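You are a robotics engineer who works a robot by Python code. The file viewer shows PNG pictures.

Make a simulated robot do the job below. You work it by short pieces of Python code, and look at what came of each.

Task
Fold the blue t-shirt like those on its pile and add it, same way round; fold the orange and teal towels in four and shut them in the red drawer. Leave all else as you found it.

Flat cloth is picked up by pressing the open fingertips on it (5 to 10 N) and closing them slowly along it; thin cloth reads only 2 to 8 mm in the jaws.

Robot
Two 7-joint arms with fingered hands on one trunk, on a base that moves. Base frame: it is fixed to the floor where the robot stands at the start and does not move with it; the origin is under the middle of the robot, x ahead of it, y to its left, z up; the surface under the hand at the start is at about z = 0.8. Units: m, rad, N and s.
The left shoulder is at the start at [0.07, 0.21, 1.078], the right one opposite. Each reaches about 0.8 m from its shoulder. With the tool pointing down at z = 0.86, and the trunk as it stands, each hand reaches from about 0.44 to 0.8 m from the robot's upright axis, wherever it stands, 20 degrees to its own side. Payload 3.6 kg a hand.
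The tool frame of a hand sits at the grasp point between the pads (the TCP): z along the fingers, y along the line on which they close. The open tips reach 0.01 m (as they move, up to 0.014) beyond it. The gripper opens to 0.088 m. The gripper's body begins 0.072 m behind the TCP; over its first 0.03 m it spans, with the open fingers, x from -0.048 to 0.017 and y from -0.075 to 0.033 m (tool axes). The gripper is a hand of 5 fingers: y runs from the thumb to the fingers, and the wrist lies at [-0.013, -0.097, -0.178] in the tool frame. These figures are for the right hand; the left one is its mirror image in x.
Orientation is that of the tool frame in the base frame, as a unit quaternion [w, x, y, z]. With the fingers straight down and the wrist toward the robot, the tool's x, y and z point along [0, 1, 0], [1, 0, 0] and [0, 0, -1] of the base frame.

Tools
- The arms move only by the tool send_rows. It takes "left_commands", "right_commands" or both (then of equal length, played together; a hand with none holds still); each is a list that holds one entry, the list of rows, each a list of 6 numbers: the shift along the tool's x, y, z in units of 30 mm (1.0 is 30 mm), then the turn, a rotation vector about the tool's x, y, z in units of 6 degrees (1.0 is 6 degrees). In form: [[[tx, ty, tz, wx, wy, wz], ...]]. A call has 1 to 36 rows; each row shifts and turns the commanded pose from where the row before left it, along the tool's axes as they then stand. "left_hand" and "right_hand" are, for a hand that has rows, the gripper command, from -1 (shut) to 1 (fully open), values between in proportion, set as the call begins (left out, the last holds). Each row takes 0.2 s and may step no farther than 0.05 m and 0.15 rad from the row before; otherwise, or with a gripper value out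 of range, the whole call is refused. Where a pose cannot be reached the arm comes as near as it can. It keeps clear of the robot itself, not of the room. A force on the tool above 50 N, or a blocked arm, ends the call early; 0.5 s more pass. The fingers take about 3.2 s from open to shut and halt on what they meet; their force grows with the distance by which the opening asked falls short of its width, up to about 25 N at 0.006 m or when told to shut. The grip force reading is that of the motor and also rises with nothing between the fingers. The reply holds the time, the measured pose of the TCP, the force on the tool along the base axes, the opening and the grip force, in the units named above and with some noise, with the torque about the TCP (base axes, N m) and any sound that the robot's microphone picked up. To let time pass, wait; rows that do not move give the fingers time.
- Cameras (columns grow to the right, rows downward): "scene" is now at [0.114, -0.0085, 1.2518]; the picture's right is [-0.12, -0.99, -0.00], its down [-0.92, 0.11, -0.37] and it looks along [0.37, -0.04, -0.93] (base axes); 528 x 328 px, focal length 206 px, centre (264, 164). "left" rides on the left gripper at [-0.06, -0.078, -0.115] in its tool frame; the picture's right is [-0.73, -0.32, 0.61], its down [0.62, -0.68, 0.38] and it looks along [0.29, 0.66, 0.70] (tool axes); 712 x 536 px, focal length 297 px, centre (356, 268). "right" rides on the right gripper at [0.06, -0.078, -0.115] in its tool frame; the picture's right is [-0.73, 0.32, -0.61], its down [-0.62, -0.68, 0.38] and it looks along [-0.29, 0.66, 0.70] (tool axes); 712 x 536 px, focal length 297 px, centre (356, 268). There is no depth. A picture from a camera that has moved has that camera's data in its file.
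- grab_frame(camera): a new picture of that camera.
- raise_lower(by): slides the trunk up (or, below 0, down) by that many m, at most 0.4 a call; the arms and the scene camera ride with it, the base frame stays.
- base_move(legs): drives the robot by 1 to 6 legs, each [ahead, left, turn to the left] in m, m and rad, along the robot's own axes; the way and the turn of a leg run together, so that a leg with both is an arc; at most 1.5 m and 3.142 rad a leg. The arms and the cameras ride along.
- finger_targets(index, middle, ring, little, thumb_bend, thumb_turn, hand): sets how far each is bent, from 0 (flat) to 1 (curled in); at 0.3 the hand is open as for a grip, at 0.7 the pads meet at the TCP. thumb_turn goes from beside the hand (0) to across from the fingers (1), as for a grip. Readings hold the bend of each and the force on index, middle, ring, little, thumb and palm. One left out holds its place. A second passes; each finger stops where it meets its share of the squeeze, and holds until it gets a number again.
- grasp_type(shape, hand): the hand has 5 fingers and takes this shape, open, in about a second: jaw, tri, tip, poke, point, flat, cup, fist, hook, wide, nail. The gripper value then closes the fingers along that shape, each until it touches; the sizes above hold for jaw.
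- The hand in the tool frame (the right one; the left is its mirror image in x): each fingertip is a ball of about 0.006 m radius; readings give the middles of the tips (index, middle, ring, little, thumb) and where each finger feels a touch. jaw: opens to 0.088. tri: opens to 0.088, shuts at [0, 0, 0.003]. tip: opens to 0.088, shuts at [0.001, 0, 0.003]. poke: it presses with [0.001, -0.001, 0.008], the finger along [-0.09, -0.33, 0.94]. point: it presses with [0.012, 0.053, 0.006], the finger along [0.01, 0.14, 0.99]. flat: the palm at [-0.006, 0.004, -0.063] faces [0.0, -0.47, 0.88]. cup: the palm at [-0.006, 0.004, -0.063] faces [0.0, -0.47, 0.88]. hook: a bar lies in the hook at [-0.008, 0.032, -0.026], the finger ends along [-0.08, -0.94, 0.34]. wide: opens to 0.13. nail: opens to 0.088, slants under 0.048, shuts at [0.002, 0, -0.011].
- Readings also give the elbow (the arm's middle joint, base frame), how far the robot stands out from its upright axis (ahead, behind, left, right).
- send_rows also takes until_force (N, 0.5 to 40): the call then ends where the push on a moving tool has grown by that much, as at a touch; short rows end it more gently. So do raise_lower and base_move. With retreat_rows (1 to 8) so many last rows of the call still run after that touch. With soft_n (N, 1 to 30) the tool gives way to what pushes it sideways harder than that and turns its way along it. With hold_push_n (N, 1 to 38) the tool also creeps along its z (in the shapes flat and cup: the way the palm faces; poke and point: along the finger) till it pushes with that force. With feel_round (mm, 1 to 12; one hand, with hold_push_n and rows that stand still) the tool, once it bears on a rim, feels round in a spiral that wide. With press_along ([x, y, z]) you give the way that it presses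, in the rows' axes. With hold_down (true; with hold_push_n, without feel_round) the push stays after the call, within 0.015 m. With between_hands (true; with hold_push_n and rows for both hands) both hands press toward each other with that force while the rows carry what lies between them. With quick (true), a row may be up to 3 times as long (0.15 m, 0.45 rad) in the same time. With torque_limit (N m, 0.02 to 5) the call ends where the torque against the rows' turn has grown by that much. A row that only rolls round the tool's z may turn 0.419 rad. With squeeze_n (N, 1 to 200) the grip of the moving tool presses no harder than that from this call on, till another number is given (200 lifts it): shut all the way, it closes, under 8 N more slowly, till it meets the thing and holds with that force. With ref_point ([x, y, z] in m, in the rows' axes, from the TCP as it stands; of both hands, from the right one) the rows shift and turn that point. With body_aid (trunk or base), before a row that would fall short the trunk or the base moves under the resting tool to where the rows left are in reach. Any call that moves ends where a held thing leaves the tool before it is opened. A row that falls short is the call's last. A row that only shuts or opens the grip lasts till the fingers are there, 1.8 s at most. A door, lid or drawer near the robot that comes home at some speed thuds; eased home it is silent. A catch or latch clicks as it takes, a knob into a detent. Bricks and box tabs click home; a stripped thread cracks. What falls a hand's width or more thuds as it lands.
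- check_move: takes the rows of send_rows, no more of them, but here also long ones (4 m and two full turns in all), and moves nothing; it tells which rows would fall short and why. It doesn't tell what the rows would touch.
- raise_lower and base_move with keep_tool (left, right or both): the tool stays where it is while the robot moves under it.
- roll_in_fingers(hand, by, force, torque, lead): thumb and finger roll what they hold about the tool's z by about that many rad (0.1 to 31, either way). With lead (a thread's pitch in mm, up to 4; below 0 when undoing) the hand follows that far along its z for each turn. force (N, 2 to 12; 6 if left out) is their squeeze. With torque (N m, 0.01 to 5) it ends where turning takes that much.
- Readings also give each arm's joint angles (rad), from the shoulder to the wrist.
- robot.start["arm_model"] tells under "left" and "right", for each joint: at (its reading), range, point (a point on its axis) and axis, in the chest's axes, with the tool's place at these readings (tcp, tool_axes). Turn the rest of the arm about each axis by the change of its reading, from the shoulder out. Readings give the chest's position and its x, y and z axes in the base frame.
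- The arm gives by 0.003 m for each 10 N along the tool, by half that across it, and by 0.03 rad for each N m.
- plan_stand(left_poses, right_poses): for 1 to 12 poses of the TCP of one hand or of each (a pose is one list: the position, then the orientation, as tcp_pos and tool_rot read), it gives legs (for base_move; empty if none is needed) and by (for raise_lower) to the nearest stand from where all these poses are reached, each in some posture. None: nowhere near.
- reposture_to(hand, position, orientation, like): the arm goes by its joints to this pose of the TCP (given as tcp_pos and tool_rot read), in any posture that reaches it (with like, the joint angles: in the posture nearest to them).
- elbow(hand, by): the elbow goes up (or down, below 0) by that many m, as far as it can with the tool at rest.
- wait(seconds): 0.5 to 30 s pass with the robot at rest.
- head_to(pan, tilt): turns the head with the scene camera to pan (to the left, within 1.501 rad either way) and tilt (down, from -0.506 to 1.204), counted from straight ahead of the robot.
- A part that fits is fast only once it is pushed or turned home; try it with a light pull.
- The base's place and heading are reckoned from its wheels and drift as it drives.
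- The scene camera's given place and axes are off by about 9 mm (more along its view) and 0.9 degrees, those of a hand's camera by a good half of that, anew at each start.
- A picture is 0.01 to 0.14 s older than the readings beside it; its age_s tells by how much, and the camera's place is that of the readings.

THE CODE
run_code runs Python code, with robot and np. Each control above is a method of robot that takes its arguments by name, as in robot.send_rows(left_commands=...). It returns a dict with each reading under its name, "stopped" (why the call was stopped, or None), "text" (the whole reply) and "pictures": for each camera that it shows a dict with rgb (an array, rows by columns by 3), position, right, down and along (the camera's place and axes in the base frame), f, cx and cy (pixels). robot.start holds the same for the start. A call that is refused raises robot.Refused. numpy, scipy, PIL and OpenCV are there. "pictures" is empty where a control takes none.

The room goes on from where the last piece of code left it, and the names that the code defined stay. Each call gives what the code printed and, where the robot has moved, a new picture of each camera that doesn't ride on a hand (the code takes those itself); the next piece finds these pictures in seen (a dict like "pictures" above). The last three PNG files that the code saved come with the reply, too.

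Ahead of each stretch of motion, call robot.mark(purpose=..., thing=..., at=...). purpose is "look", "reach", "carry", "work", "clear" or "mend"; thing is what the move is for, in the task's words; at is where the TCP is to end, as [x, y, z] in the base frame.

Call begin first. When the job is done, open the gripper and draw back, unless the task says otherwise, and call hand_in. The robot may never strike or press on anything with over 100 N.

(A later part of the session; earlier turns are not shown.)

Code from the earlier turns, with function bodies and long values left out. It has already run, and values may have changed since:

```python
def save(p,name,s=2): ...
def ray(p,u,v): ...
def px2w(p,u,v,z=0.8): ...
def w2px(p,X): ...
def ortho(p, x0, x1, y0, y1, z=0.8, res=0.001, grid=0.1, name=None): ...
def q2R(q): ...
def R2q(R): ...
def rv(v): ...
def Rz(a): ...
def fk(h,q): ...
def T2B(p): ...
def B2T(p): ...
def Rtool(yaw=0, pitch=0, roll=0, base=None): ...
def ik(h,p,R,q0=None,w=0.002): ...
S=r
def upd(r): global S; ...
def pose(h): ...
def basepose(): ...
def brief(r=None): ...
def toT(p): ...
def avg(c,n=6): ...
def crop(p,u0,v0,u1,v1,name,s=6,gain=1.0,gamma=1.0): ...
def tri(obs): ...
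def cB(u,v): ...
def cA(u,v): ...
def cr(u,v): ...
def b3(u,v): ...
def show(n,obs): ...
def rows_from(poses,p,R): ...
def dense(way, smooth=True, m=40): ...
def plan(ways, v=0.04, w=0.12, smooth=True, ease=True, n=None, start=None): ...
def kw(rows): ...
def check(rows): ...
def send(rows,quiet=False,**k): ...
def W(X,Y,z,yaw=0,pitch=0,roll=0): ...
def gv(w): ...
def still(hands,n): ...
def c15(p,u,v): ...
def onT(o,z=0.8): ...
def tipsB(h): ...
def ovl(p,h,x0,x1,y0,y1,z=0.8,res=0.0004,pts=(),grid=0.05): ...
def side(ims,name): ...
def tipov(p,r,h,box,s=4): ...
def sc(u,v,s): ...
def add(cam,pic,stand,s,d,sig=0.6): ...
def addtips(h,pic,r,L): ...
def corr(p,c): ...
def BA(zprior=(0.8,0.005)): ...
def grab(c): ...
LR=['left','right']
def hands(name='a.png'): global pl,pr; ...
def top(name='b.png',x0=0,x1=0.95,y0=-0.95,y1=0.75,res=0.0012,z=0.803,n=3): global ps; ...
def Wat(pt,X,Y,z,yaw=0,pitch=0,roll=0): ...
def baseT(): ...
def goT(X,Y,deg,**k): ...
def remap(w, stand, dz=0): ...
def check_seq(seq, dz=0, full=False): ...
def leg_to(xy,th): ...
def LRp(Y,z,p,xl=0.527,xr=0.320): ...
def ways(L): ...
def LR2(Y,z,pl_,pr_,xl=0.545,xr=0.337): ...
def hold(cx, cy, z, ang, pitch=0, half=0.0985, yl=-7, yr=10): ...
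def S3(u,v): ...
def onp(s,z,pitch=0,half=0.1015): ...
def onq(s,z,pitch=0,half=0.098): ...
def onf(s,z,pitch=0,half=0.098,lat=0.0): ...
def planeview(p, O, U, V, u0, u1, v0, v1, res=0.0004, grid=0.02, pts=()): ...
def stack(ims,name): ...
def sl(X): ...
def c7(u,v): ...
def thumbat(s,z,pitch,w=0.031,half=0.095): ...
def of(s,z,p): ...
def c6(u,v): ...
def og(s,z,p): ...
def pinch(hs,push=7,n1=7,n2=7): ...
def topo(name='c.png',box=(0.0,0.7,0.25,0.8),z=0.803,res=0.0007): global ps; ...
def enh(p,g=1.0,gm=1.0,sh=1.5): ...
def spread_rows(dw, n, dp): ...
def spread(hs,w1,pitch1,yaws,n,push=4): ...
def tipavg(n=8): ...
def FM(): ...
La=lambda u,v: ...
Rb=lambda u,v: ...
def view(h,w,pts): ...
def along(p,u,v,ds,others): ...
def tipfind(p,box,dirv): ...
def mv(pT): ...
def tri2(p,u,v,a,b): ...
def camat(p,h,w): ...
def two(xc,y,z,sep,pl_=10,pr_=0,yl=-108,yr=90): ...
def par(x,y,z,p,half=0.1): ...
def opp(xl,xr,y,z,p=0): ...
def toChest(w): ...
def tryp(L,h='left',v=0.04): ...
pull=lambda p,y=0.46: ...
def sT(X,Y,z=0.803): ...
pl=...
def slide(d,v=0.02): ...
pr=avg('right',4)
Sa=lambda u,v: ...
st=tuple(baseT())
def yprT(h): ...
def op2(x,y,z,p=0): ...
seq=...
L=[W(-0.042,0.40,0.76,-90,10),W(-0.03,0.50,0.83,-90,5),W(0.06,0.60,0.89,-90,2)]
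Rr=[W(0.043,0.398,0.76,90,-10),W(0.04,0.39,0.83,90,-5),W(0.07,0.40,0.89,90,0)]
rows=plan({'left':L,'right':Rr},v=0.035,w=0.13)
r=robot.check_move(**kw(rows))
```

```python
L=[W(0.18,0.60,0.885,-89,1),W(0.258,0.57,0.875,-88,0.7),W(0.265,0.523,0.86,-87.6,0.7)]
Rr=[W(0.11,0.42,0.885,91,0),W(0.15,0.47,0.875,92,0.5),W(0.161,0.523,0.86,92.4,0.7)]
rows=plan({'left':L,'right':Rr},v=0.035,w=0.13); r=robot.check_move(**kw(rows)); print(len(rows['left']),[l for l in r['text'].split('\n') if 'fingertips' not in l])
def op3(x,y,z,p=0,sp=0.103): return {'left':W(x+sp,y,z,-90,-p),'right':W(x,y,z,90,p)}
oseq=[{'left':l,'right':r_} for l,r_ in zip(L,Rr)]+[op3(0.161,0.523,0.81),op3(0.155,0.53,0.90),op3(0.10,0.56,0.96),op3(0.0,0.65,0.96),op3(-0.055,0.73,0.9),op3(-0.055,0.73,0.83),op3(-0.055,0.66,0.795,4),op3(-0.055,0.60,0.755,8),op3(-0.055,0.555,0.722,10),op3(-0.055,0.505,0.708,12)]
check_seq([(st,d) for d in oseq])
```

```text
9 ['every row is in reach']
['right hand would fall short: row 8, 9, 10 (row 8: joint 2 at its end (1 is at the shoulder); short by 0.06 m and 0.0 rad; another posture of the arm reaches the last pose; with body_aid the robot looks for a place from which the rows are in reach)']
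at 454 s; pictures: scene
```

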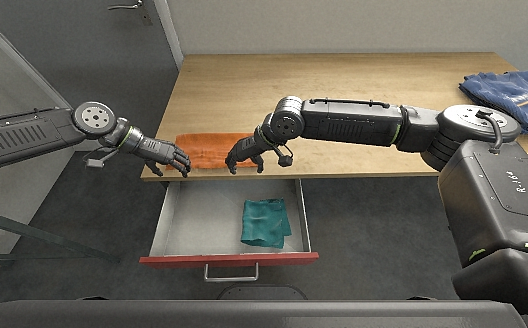

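```python
print(B2T(S['left_elbow']))
head=[{'left':l,'right':r_} for l,r_ in zip(L,Rr)]+[op3(0.161,0.523,0.81),op3(0.155,0.53,0.90),op3(0.10,0.55,0.96)]
for ymax,p in [(0.71,12),(0.70,15),(0.69,15)]:
    tail=[op3(0.0,0.63,0.955,p/2),op3(-0.055,ymax,0.89,p),op3(-0.055,ymax,0.84,p),op3(-0.055,0.655,0.795,p),op3(-0.055,0.60,0.755,p),op3(-0.055,0.555,0.722,12),op3(-0.055,0.505,0.708,12)]
    print(ymax,p,end=' '); check_seq([(st,d) for d in head+tail])
st2=(st[0],st[1]+0.09,st[2])
tail=[op3(0.0,0.67,0.955,3),op3(-0.055,0.725,0.89,4),op3(-0.055,0.725,0.83,4),op3(-0.055,0.66,0.795,6),op3(-0.055,0.60,0.755,8),op3(-0.055,0.555,0.722,10),op3(-0.055,0.505,0.708,12)]
check_seq([(st,d) for d in head]+[(st2,d) for d in tail])
```

```text
[-0.16446379  0.84848787  1.158     ]
0.71 12 ['every row is in reach']
0.7 15 ['every row is in reach']
0.69 15 ['every row is in reach']
['every row is in reach']
at 454 s; pictures: scene
```

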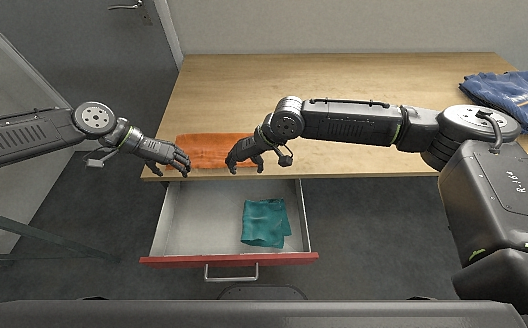

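```python
robot.mark(purpose='reach',thing='orange towel',at=[float(x) for x in W(0.265,0.523,0.812)[0]])
send(rows); hands('h.png'); topo('t.png',(0.05,0.4,0.3,0.75),0.803,0.0006)
side([ovl(enh(pl,1.2,0.9,0.8),'left',0.1,0.33,0.34,0.72,z=0.803,res=0.0005),ovl(enh(pr,1.2,0.9,0.8),'right',0.1,0.33,0.34,0.72,z=0.803,res=0.0005)],'o.png')
```

```text
t 457.2 stopped None base [-0.3035, 0.41, -0.17] chest z 1.1593
  left T [0.2653 0.5235 0.8611] F [0.5, -0.5, -0.9] w 0.0566 g 0.0 ff [0.2, 0.1, 0.0, 0.0, 0.0, 0.0] q [1.456, 0.438, -1.834, 0.737, 2.419, -1.143, -1.492]
  right T [0.1611 0.5232 0.8596] F [-1.3, -0.9, 0.9] w 0.0566 g 0.0 ff [0.0, 0.0, 0.0, 0.0, 0.0, 0.0] q [1.309, -0.044, -1.555, 0.976, 1.77, -0.918, -0.752]
["left joints allow a turn about the tool's z of: [0.175, -0.873]", "right joints allow a turn about the tool's z of: [2.094, -0.349]"]
at 457 s; pictures: scene, h.png, t.png, o.png
```

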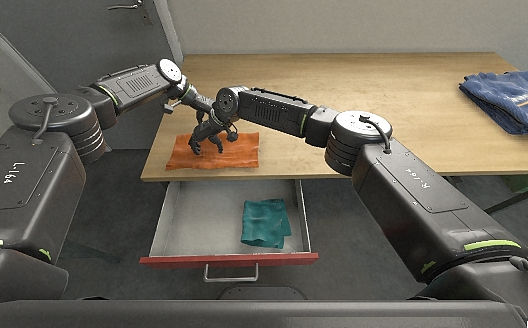

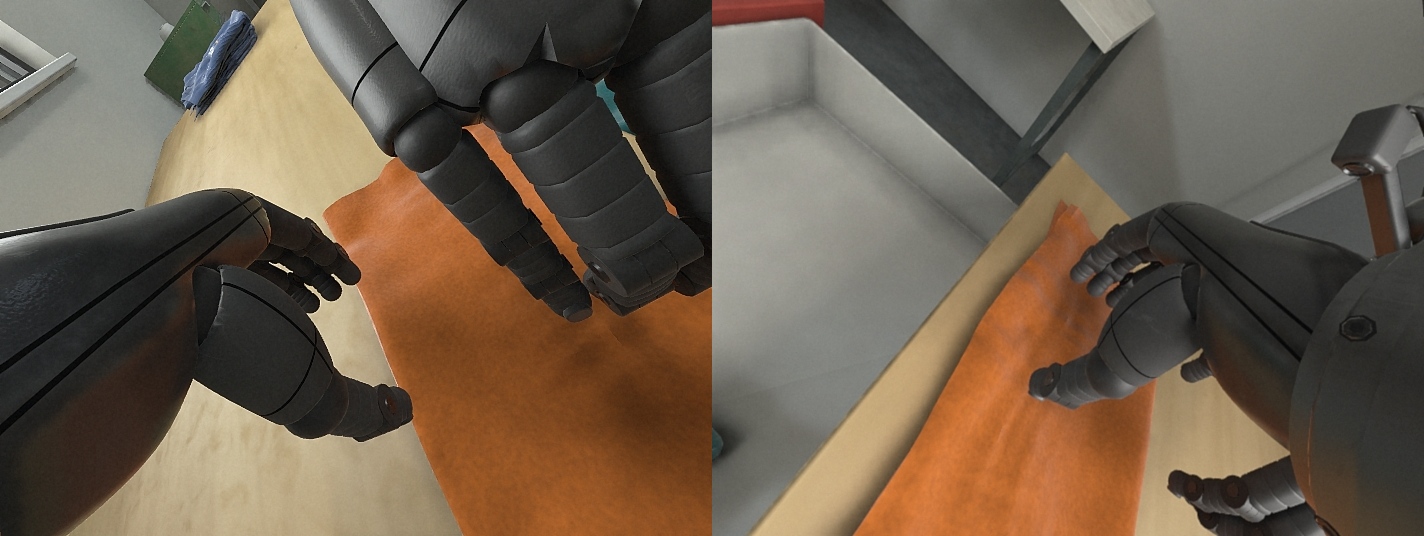

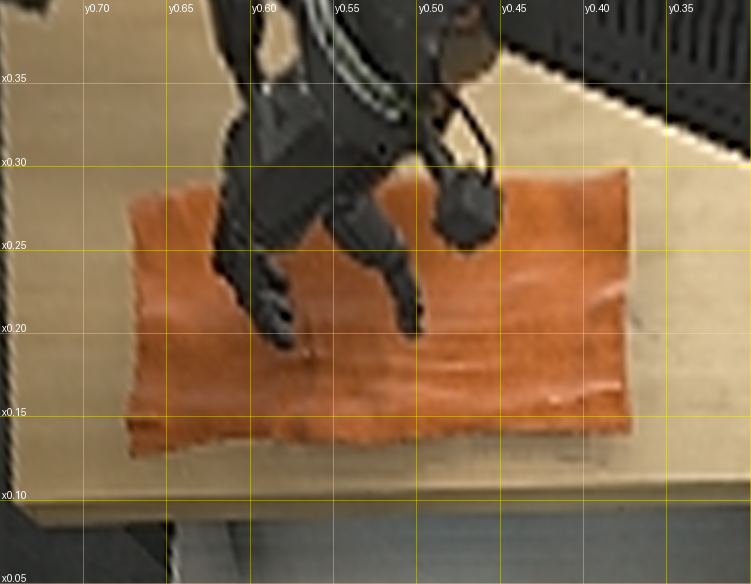

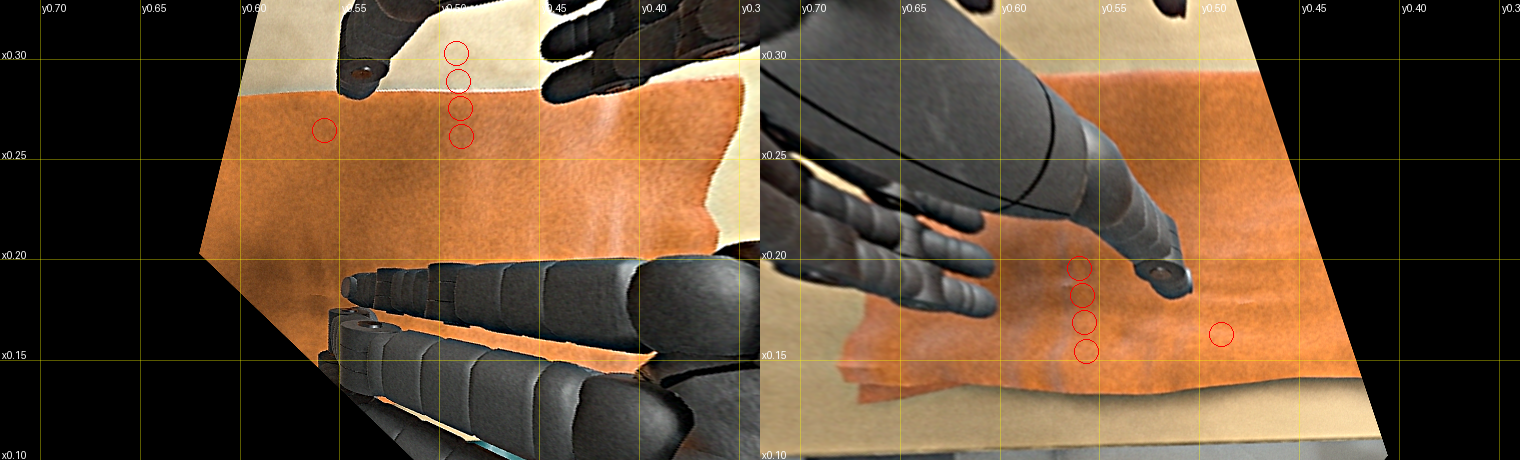

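```python
w={'left':[W(0.263,0.522,0.8165,-88.5,0.7)],'right':[W(0.161,0.5235,0.8165,91.5,0.7)]}
rows=plan(w,v=0.02,w=0.1); r=robot.check_move(**kw(rows)); print(len(rows['left']),[l for l in r['text'].split('\n') if 'fingertips' not in l])
if 'every row' in r['text']:
    send(rows,quiet=True)
    robot.mark(purpose='work',thing='orange towel',at=[float(x) for x in W(0.263,0.522,0.811)[0]])
    send(still(LR,8),hold_push_n=9)
    send(still(LR,10),hold_push_n=9,left_hand=-1,right_hand=-1)
    hands('h.png'); topo('t.png',(0.05,0.4,0.3,0.75),0.803,0.0006)
```

```text
4 ['every row is in reach']
t 461.9 stopped None base [-0.3035, 0.41, -0.17] chest z 1.1593
  left T [0.264  0.5215 0.811 ] F [0.1, 1.6, 9.0] w 0.0558 g 0.1 ff [0.1, 0.0, 0.0, 0.1, 0.0, 0.0] q [1.332, 0.346, -1.777, 0.546, 2.402, -1.155, -1.613]
  right T [0.1605 0.5229 0.8112] F [-0.7, 0.6, 7.9] w 0.0562 g 0.0 ff [0.0, 0.0, 0.0, 0.0, 0.0, 0.0] q [1.211, -0.093, -1.548, 0.85, 1.745, -0.883, -0.852]
["left joints allow a turn about the tool's z of: [0.0, -0.873]", "right joints allow a turn about the tool's z of: [0.349, -0.175]"]
t 467.0 stopped None base [-0.3035, 0.41, -0.17] chest z 1.1594
  left T [0.2634 0.5202 0.8119] F [-2.4, -9.4, 11.2] w 0.0 g 25.2 ff [0.0, 0.0, 0.1, 0.0, 0.0, 0.1] q [1.33, 0.344, -1.77, 0.543, 2.396, -1.159, -1.613]
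  right T [0.1604 0.5226 0.8116] F [-1.3, 0.5, 7.7] w 0.0 g 25.3 ff [0.0, 0.0, 0.0, 0.0, 0.1, 0.0] q [1.208, -0.093, -1.543, 0.846, 1.744, -0.883, -0.859]
["left joints allow a turn about the tool's z of: [0.0, -0.873]", "right joints allow a turn about the tool's z of: [0.349, -0.175]"]
at 468 s; pictures: scene, h.png, t.png
```

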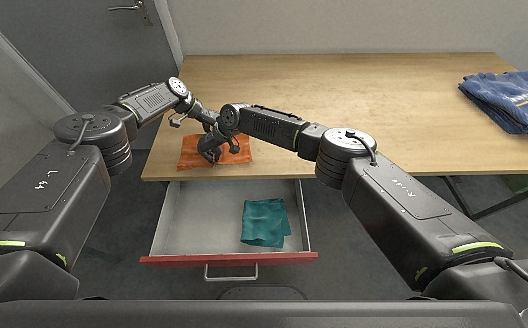

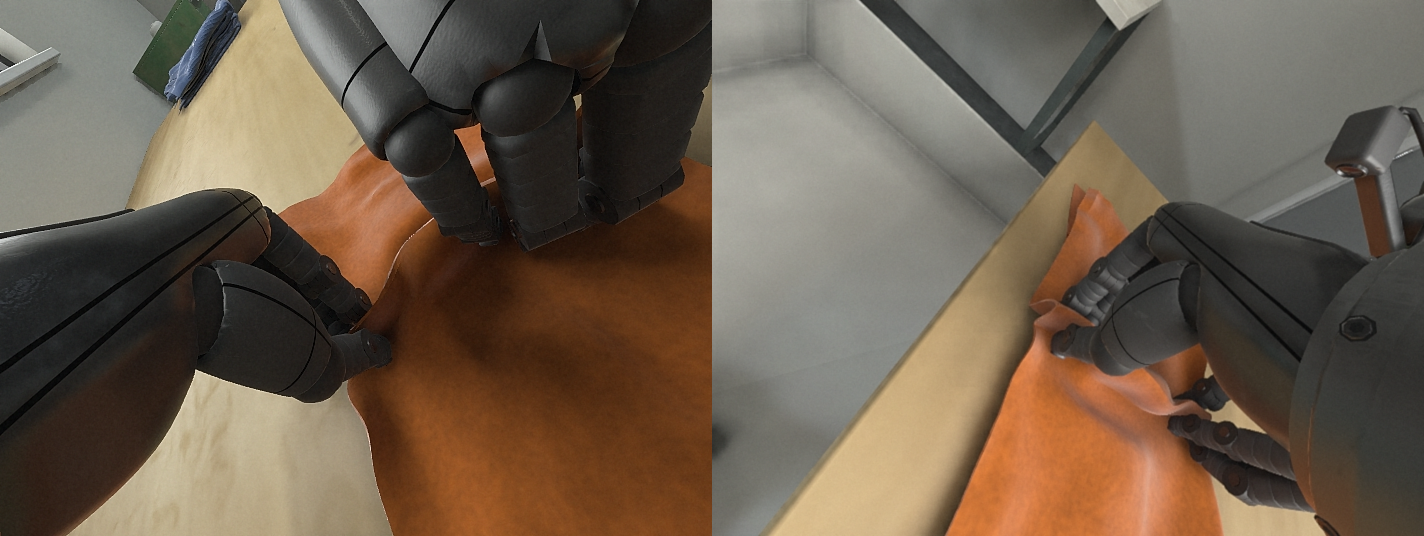

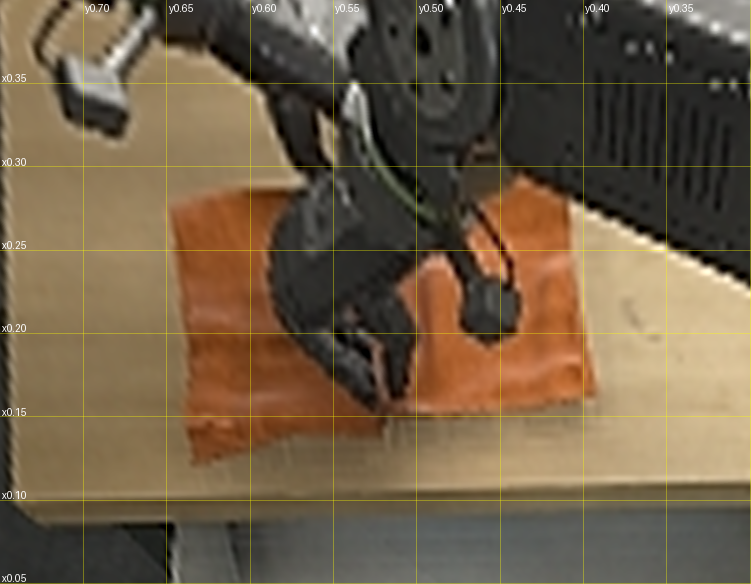

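```python
rows=plan({'left':[W(0.2615,0.522,0.845,-88.5,0)],'right':[W(0.161,0.5235,0.845,91.5,0)]},v=0.015)
robot.mark(purpose='carry',thing='orange towel',at=[float(x) for x in W(0.044,0.505,0.708)[0]])
send(rows); hands('h.png'); topo('t.png',(0.05,0.4,0.3,0.75),0.803,0.0006); tipavg(1)
```

```text
t 469.3 stopped None base [-0.3035, 0.41, -0.17] chest z 1.1593
  left T [0.2616 0.5236 0.8396] F [0.2, -0.3, -0.8] w 0.0 g 24.9 ff [0.0, 0.0, 0.0, 0.0, 0.0, 0.0] q [1.395, 0.419, -1.772, 0.693, 2.358, -1.157, -1.513]
  right T [0.1621 0.5243 0.8405] F [-1.5, -0.3, 0.2] w 0.0 g 25.1 ff [0.0, 0.0, 0.1, 0.0, 0.1, 0.0] q [1.264, -0.066, -1.536, 0.927, 1.723, -0.916, -0.756]
["left joints allow a turn about the tool's z of: [0.175, -0.873]", "right joints allow a turn about the tool's z of: [1.92, -0.349]"]
left [[0.2563, 0.5215, 0.836], [0.2711, 0.524, 0.837], [0.2848, 0.5273, 0.839], [0.2965, 0.5242, 0.849], [0.2593, 0.5342, 0.836]] 0.0
right [[0.1566, 0.5241, 0.837], [0.1705, 0.5254, 0.836], [0.1857, 0.5259, 0.839], [0.197, 0.5248, 0.85], [0.1636, 0.5121, 0.838]] 0.0
at 469 s; pictures: scene, h.png, t.png
```

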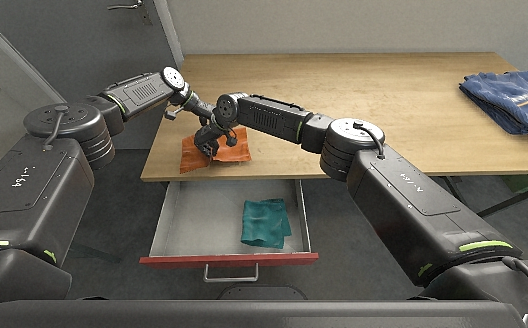

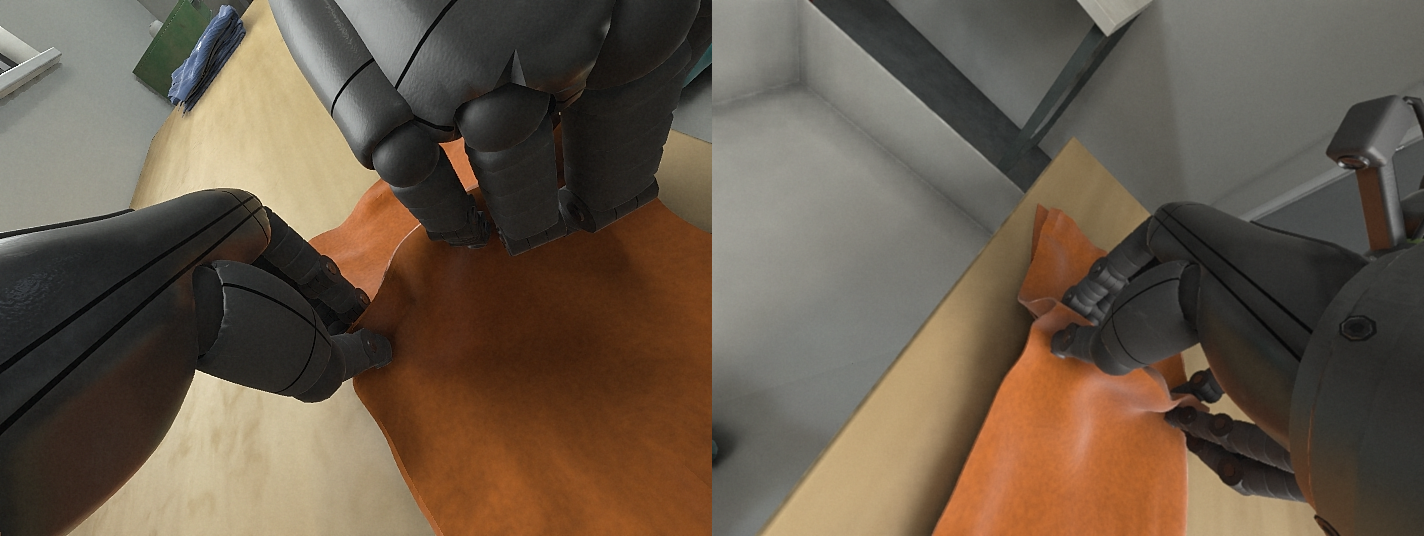

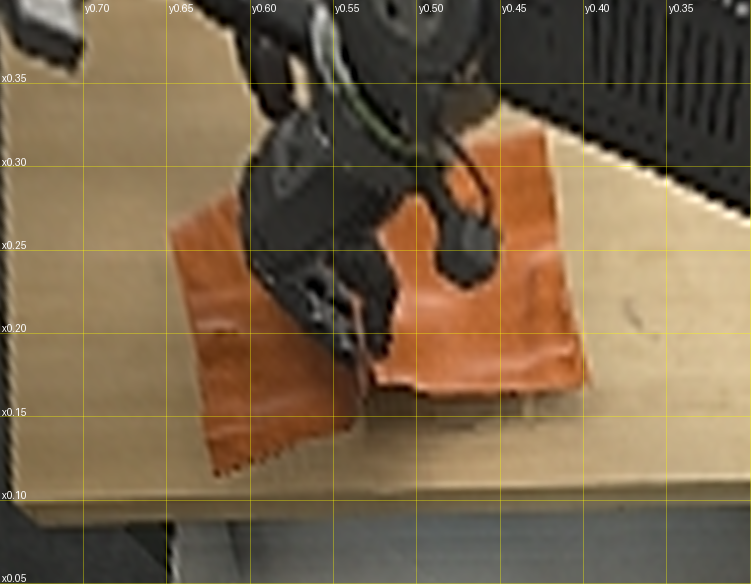

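```python
def op3(x,y,z,p=0,sp=0.1005,d=0.0055): return {'left':W(x+sp,y-d,z,-90,-p),'right':W(x,y+d,z,90,p)}
seq=[op3(0.158,0.525,0.90),op3(0.12,0.545,0.955),op3(0.01,0.63,0.955,6),op3(-0.056,0.705,0.895,12)]
rows=plan(ways(seq),v=0.028); r=robot.check_move(**kw(rows)); print(len(rows['left']),[l for l in r['text'].split('\n') if 'fingertips' not in l])
if 'every row' in r['text']:
    send(rows); hands('h.png'); ps=avg('scene',3); crop(enh(ps,sh=0.8),60,130,220,280,'a.png',s=6,gain=1.5,gamma=0.8)
```

```text
16 ['every row is in reach']
t 473.8 stopped None base [-0.3035, 0.41, -0.17] chest z 1.1596
  left T [0.0448 0.6995 0.895 ] F [1.3, 0.0, -0.5] w 0.0 g 24.9 ff [0.0, 0.1, 0.0, 0.0, 0.0, 0.0] q [1.789, 1.37, -2.039, 1.878, 1.951, -1.127, -1.213]
  right T [-0.0569  0.7106  0.8948] F [-0.8, 0.0, 1.4] w 0.0 g 25.4 ff [0.0, 0.0, 0.0, 0.0, 0.0, 0.0] q [1.192, -0.363, -1.602, 1.328, 1.066, -0.742, 0.183]
["left joints allow a turn about the tool's z of: [1.047, -1.047]", "right joints allow a turn about the tool's z of: [0.349, -0.175]"]
at 474 s; pictures: scene, h.png, a.png
```

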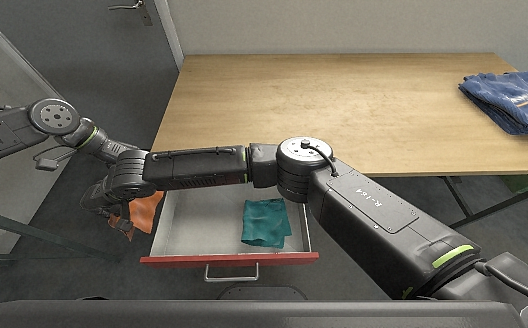

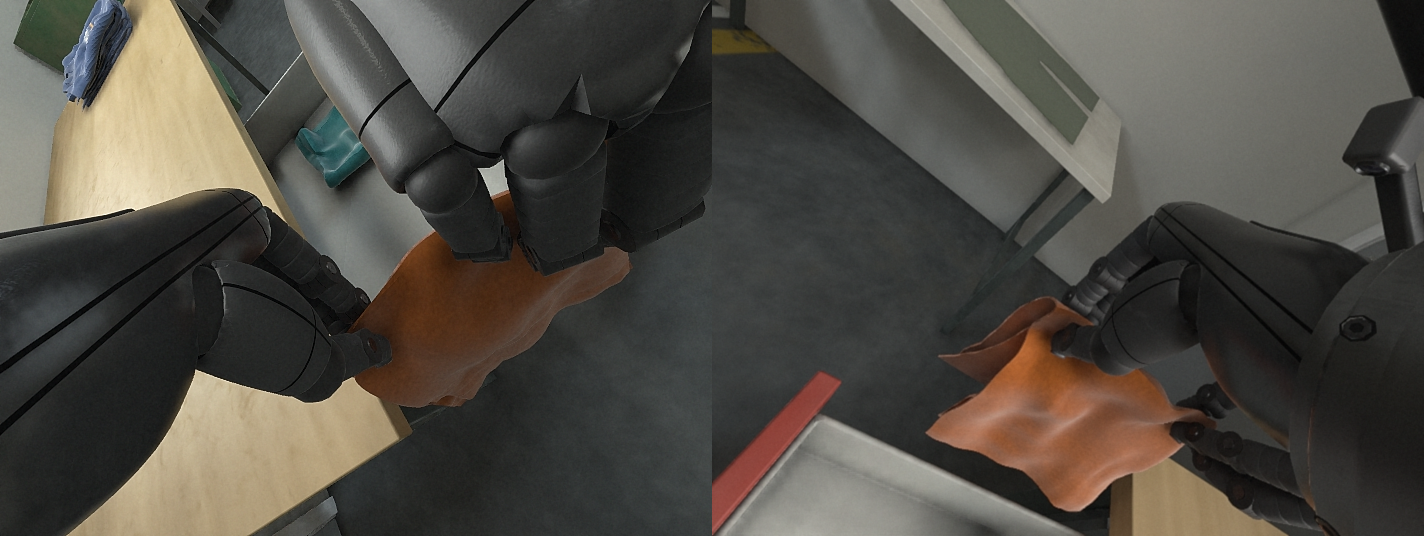

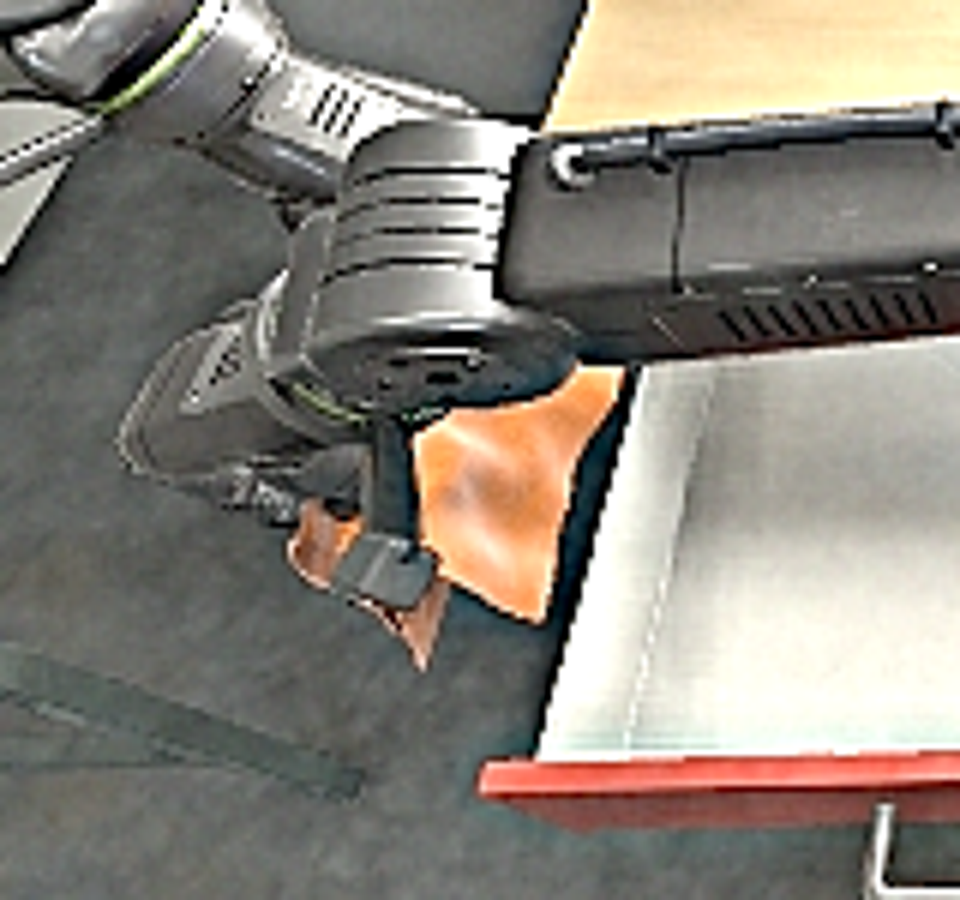

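```python
Sa=lambda u,v:(ps,60+u/6-.5,130+v/6-.5)
show('lead near',[(pr,214,432),Sa(542,622)]); show('trail near',[(pr,226,355),Sa(423,668)]); show('lead far',[(pr,365,511),Sa(622,372)])
for z in (0.78,0.79,0.80,0.81): print(z,onT((pr,365,511),z),onT((pr,300,468),z))
print('wall',onT((pr,110,418),0.762),onT((pr,365,536),0.762))
```

```text
lead near [-0.058  0.687  0.747] [0.0001, 0.0001]
trail near [-0.08   0.74   0.743] [0.0015, 0.0015]
lead far [0.067 0.677 0.772] [0.0037, 0.0037]
0.78 [0.0644 0.6773 0.78  ] [2.000e-04 6.814e-01 7.800e-01]
0.79 [0.0559 0.6739 0.79  ] [-0.0053  0.6778  0.79  ]
0.8 [0.0474 0.6706 0.8   ] [-0.0108  0.6743  0.8   ]
0.81 [0.0389 0.6673 0.81  ] [-0.0163  0.6708  0.81  ]
wall [-0.1189  0.6635  0.762 ] [0.0832 0.6685 0.762 ]
at 474 s; pictures: none, as the robot has not moved
```

```python
seq=[op3(-0.056,0.70,0.85,12),op3(-0.056,0.65,0.802,12),op3(-0.056,0.59,0.76,12),op3(-0.056,0.535,0.724,12),op3(-0.056,0.478,0.706,13)]
rows=plan(ways(seq),v=0.02); r=robot.check_move(**kw(rows)); print(len(rows['left']),[l for l in r['text'].split('\n') if 'fingertips' not in l])
if 'every row' in r['text']:
    send(rows); hands('h.png'); topo('t.png',(-0.17,0.2,0.18,0.72),0.69,0.0006)
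```

```text
17 ['every row is in reach']
t 479.0 stopped None base [-0.3035, 0.41, -0.17] chest z 1.1585
  left T [0.044  0.4729 0.7052] F [0.4, 0.7, -0.3] w 0.0 g 24.8 ff [0.1, 0.0, 0.0, 0.1, 0.0, 0.1] q [1.377, 0.623, -2.185, 1.717, 1.497, -0.506, -0.513]
  right T [-0.0547  0.4843  0.7055] F [-0.2, 0.1, 2.0] w 0.0 g 25.3 ff [0.0, 0.1, 0.0, 0.0, 0.0, 0.0] q [0.792, 0.342, -1.695, 1.698, 0.874, -0.463, -0.136]
["left joints allow a turn about the tool's z of: [2.094, 0.0]", "right joints allow a turn about the tool's z of: [1.745, -0.175]"]
at 479 s; pictures: scene, h.png, t.png
```

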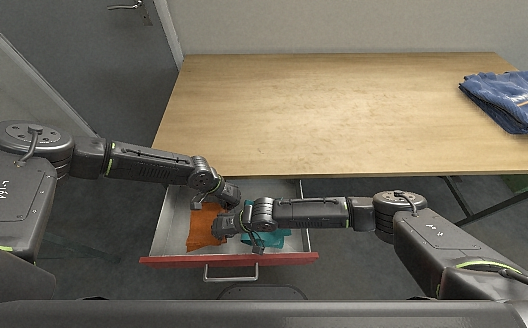

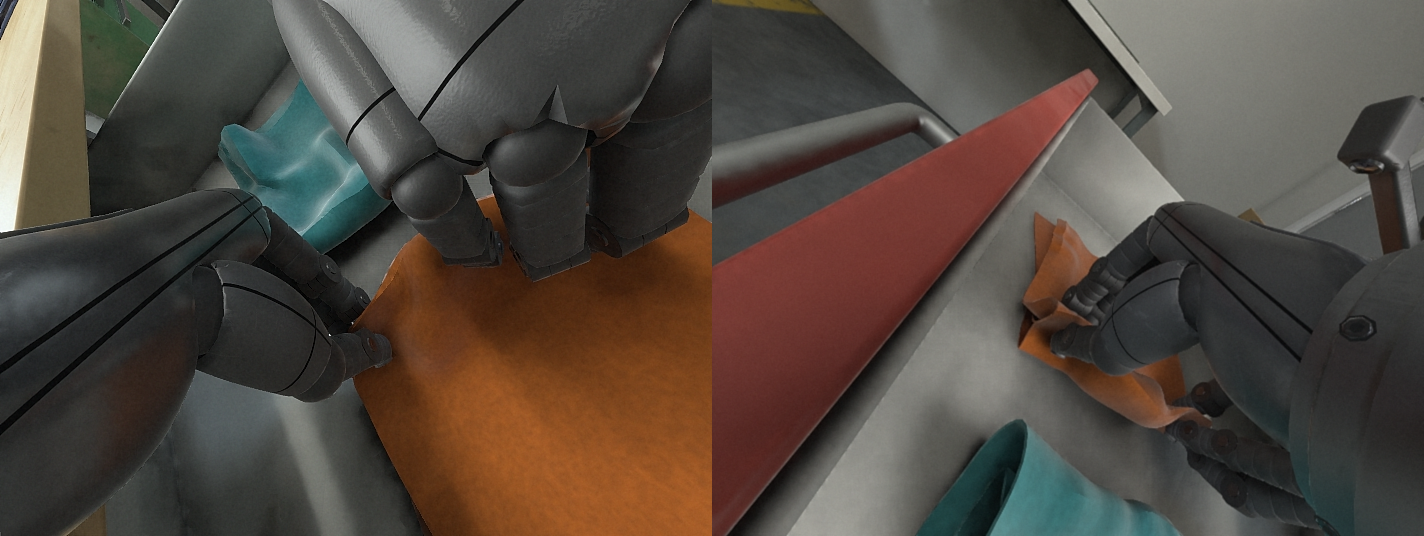

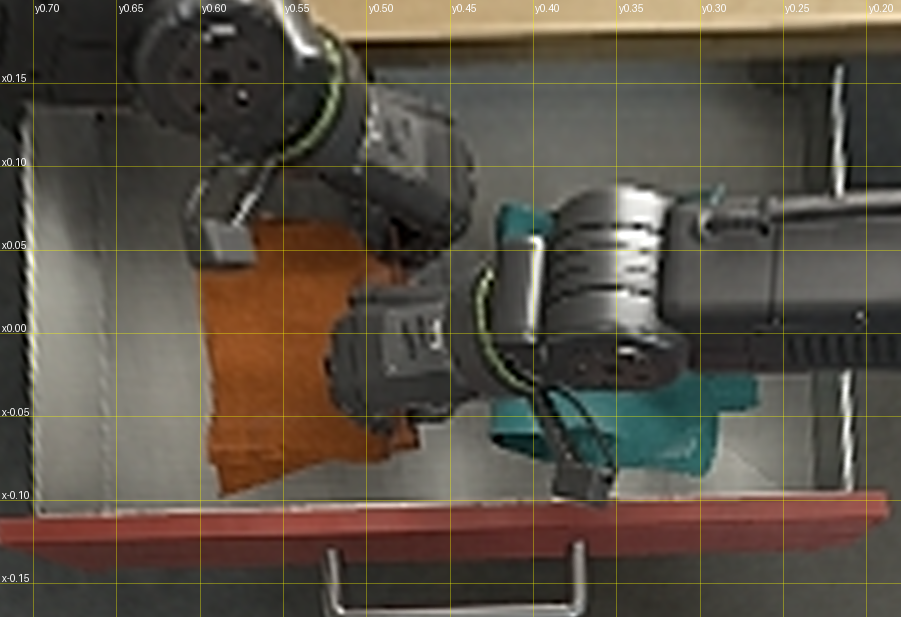

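```python
robot.mark(purpose='clear',thing='orange towel',at=[float(x) for x in W(0.044,0.48,0.80)[0]])
rows=plan(ways([op3(-0.056,0.477,0.708,13)]),n=6,ease=False)
send(rows,left_hand=gv(0.04),right_hand=gv(0.04),quiet=True)
hands('h0.png')
L=[W(0.044,0.47,0.76,-90,-10),W(0.04,0.53,0.83,-85,-2),W(0.03,0.62,0.87,-60,8)]
Rr=[W(-0.055,0.48,0.76,90,10),W(-0.04,0.40,0.83,88,5),W(0.0,0.24,0.87,75,5)]
rows=plan({'left':L,'right':Rr},v=0.035,w=0.13); r=robot.check_move(**kw(rows)); print(len(rows['left']),[l for l in r['text'].split('\n') if 'fingertips' not in l])
if 'every row' in r['text']:
    send(rows); hands('h.png'); topo('t.png',(-0.17,0.2,0.18,0.72),0.69,0.0006)
```

```text
11 ['every row is in reach']
t 483.3 stopped None base [-0.3035, 0.41, -0.17] chest z 1.1581
  left T [0.0299 0.6199 0.8712] F [0.9, 0.1, -0.3] w 0.0398 g 0.0 ff [0.0, 0.0, 0.1, 0.0, 0.1, 0.1] q [1.613, 1.511, -2.049, 2.133, 1.883, -0.529, -0.768]
  right T [3.000e-04 2.398e-01 8.711e-01] F [-1.4, 0.4, 1.3] w 0.0398 g 0.1 ff [0.1, 0.0, 0.0, 0.1, 0.1, 0.0] q [1.091, 1.166, -1.485, 2.293, 1.356, -0.71, -0.241]
["left joints allow a turn about the tool's z of: [2.967, -0.175]", "right joints allow a turn about the tool's z of: [0.698, -3.491]"]
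at 483 s; pictures: scene, h0.png, h.png, t.png
```

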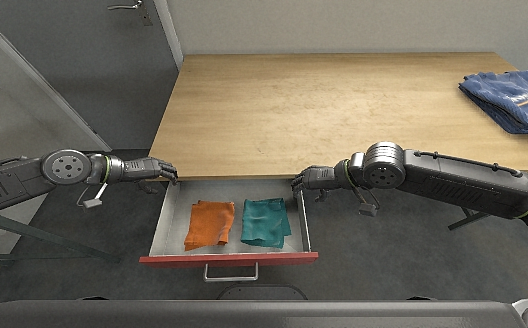

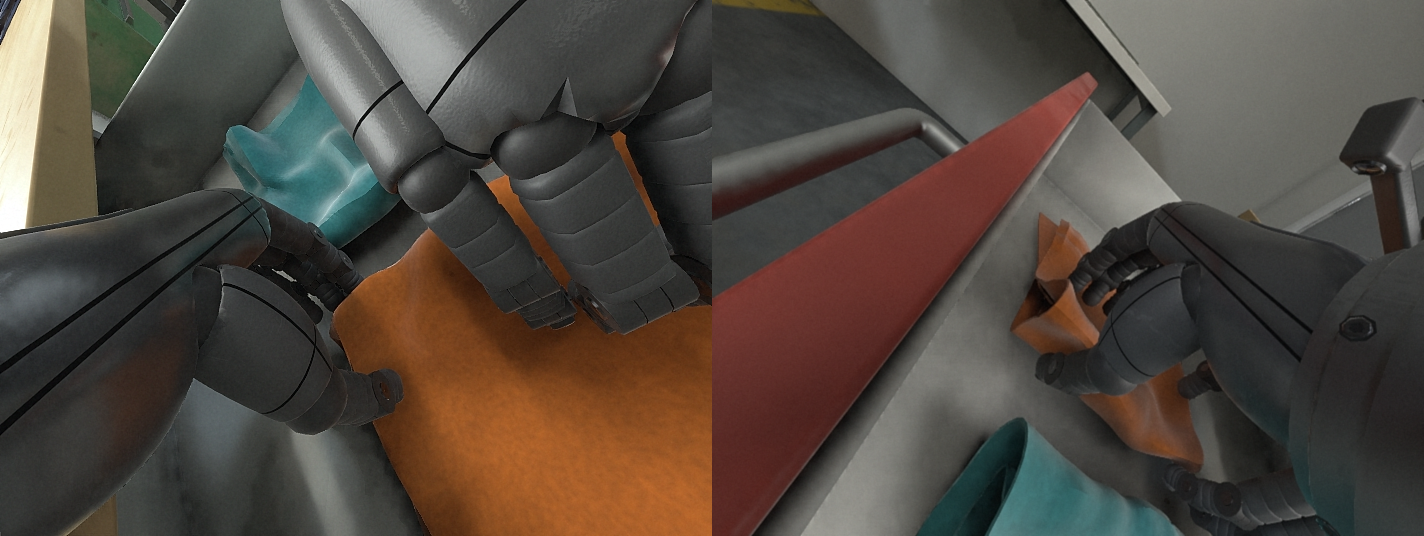

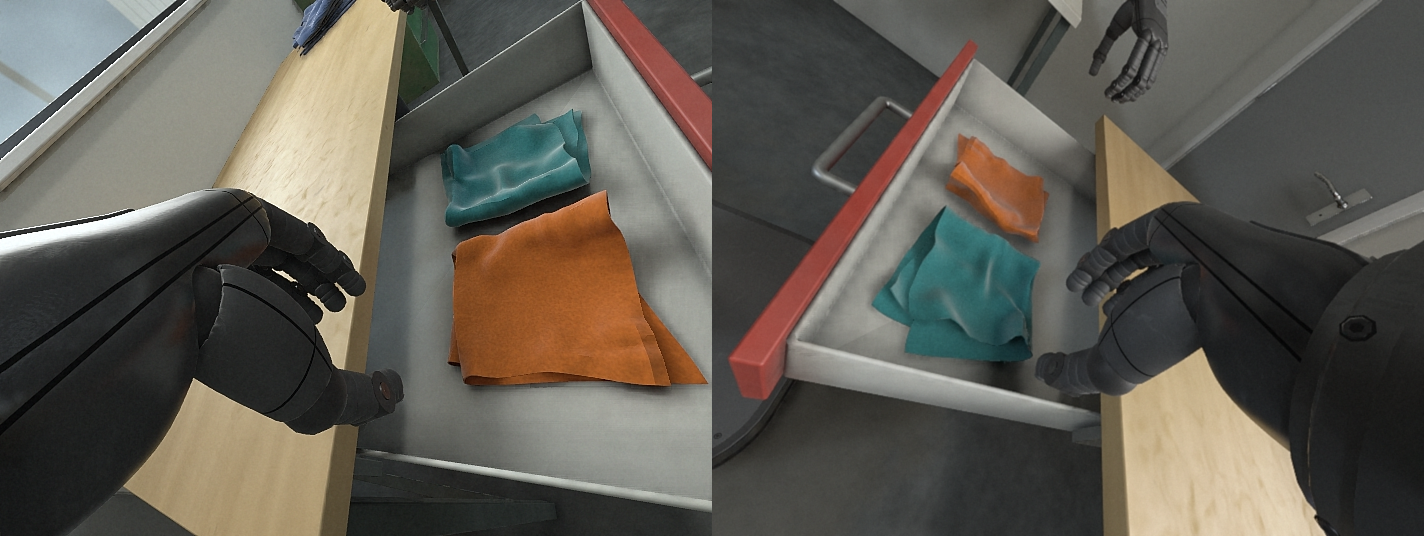

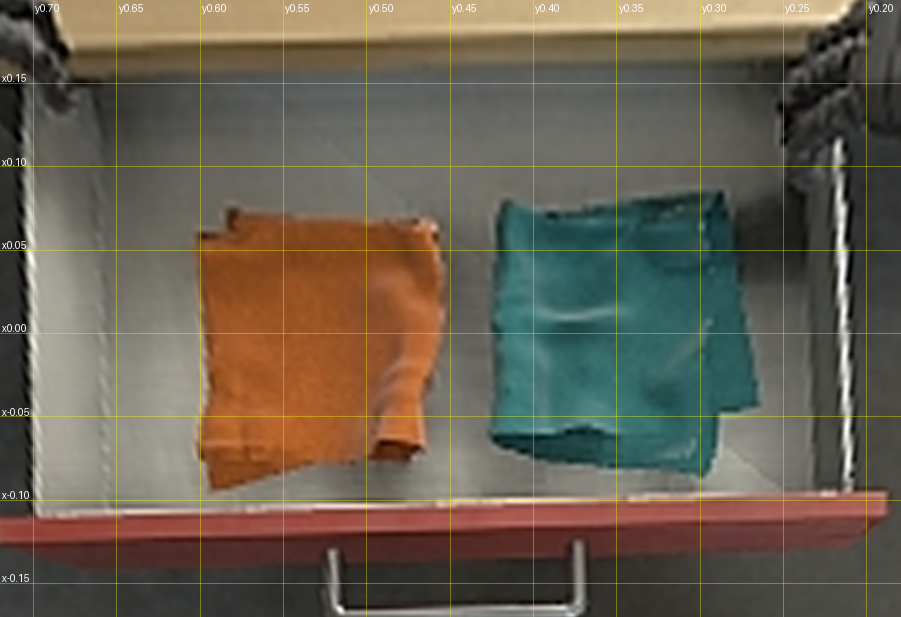

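```python
pl=avg('left',6); pr=avg('right',6)
crop(enh(pr,sh=1.2),150,115,350,375,'a.png',s=4,gain=1.6,gamma=0.8); crop(enh(pl,sh=0.8),425,95,712,400,'b.png',s=3,gain=1.6,gamma=0.8); crop(enh(ps,sh=0.8),175,190,300,258,'c.png',s=9,gain=1.6,gamma=0.8)
```

```text
at 483 s; pictures: a.png, b.png, c.png
```

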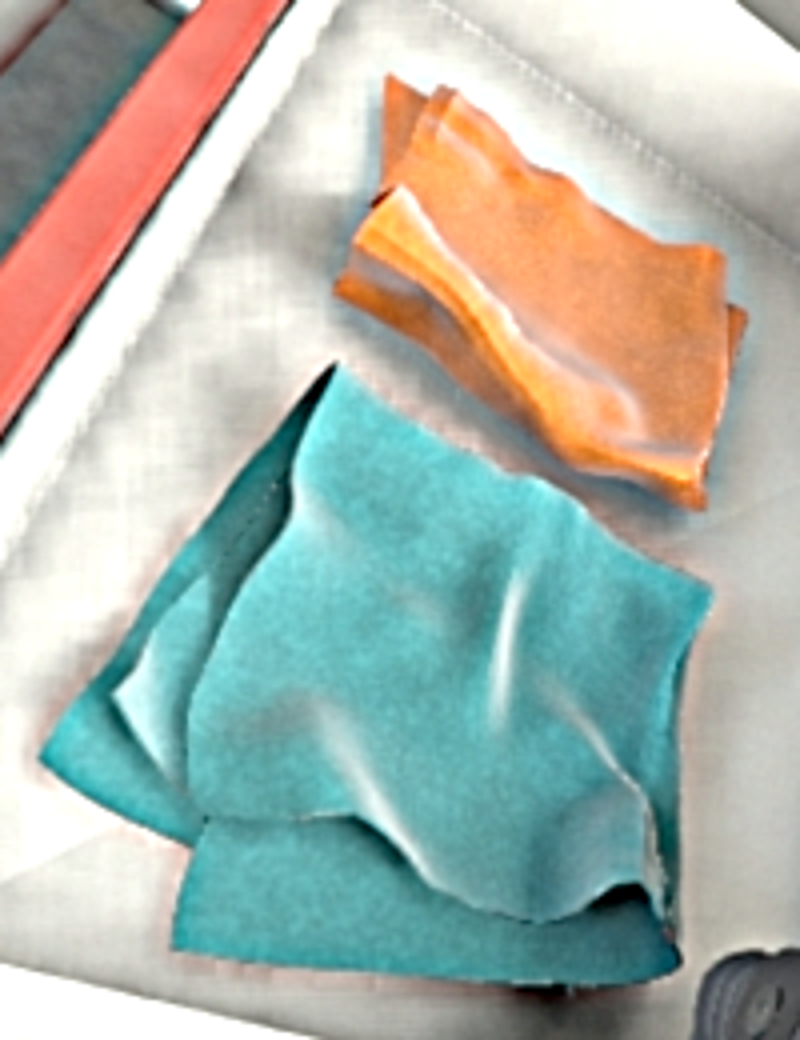

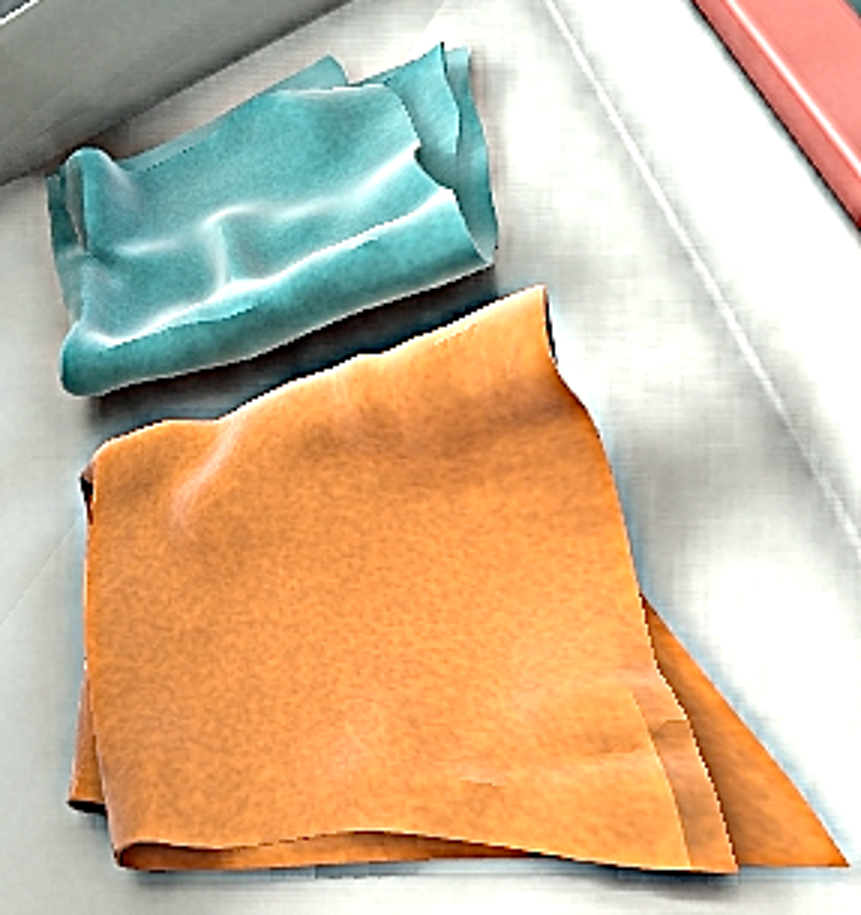

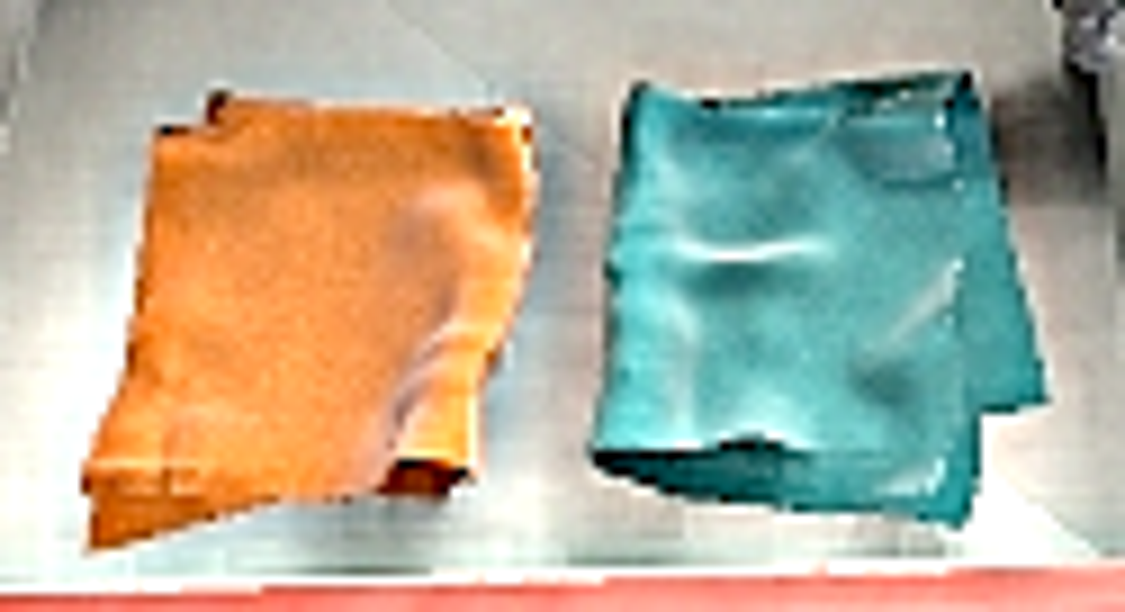

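```python
Ra=lambda u,v:(pr,150+u/4-.5,115+v/4-.5); Lb=lambda u,v:(pl,425+u/3-.5,95+v/3-.5); Sc=lambda u,v:(ps,175+u/9-.5,190+v/9-.5)
show('orange ridge top near',[Ra(400,185),Lb(543,287)]); show('orange ridge base',[Ra(335,292),Sc(450,497)]); show('orange ridge right',[Ra(355,240),Sc(472,470)])
show('orange far fold',[Ra(700,455),Lb(100,448)]); show('orange loose corner',[Ra(388,75),Lb(848,866)]); show('orange top loose',[Ra(443,87),Lb(737,872)]); show('orange far loose',[Ra(722,250),Lb(118,855)])
show('teal fold near',[Ra(337,362),Lb(490,262)]); show('teal fold far',[Ra(712,590),Lb(65,385)]); show('teal ridge',[Ra(625,885),Lb(85,148)])
show('teal c1',[Ra(40,758),Lb(467,50)]); show('teal c2',[Ra(113,692),Lb(443,43)]); show('teal c3',[Ra(173,948),Lb(330,57)]); show('teal c4',[Ra(192,815),Lb(385,87)])
```

```text
orange ridge top near [-0.074  0.472  0.739] [0.001, 0.001]
orange ridge base [-0.074  0.474  0.685] [0.0007, 0.0007]
orange ridge right [-0.076  0.461  0.721] [0.0007, 0.0007]
orange far fold [0.05  0.464 0.716] [0.0001, 0.0001]
orange loose corner [-0.092  0.598  0.681] [0.0002, 0.0002]
orange top loose [-0.075  0.601  0.688] [0.0008, 0.0008]
orange far loose [0.052 0.601 0.701] [0.002, 0.002]
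teal fold near [-0.067  0.428  0.706] [0.0015, 0.0015]
teal fold far [0.069 0.419 0.706] [0.0002, 0.0002]
teal ridge [0.051 0.3   0.72 ] [0.0011, 0.0011]
teal c1 [-0.083  0.298  0.68 ] [0.0002, 0.0002]
teal c2 [-0.076  0.311  0.698] [0.0001, 0.0001]
teal c3 [-0.041  0.265  0.682] [0.0002, 0.0002]
teal c4 [-0.052  0.297  0.68 ] [0.0039, 0.0039]
at 483 s; pictures: none, as the robot has not moved
```

```python
L=[W(-0.035,0.535,0.81,-84,4),W(-0.053,0.502,0.757,-90,1),W(-0.053,0.488,0.727,-90,1),W(-0.053,0.474,0.703,-90,1)]
Rr=[W(0.03,0.285,0.81,86,2),W(0.042,0.305,0.757,90,1),W(0.042,0.307,0.727,90,1),W(0.042,0.307,0.703,90,1)]
rows=plan({'left':L,'right':Rr},v=0.022,w=0.12); r=robot.check_move(**kw(rows)); print(len(rows['left']),[l for l in r['text'].split('\n') if 'fingertips' not in l])
robot.mark(purpose='work',thing='orange and teal towels',at=[float(x) for x in W(-0.053,0.474,0.697)[0]])
if 'every row' in r['text']:
    send(rows,left_hand=gv(0.014),right_hand=gv(0.014)); hands('h.png'); topo('t.png',(-0.17,0.2,0.18,0.72),0.69,0.0006)
```

```text
13 ['every row is in reach']
t 486.5 stopped None base [-0.3035, 0.41, -0.17] chest z 1.1587
  left T [-0.0522  0.4736  0.7027] F [0.1, 0.0, 0.2] w 0.014 g 0.1 ff [0.0, 0.0, 0.0, 0.0, 0.0, 0.0] q [1.164, 0.899, -2.105, 1.984, 1.23, -0.323, -0.483]
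  right T [0.0415 0.3073 0.7022] F [-1.0, 0.6, 1.3] w 0.0144 g 0.1 ff [0.0, 0.0, 0.0, 0.0, 0.1, 0.1] q [0.922, 0.668, -1.613, 1.655, 1.464, -0.639, -0.763]
["left joints allow a turn about the tool's z of: [0.0, -2.269]", "right joints allow a turn about the tool's z of: [2.094, -2.793]"]
at 487 s; pictures: scene, h.png, t.png
```

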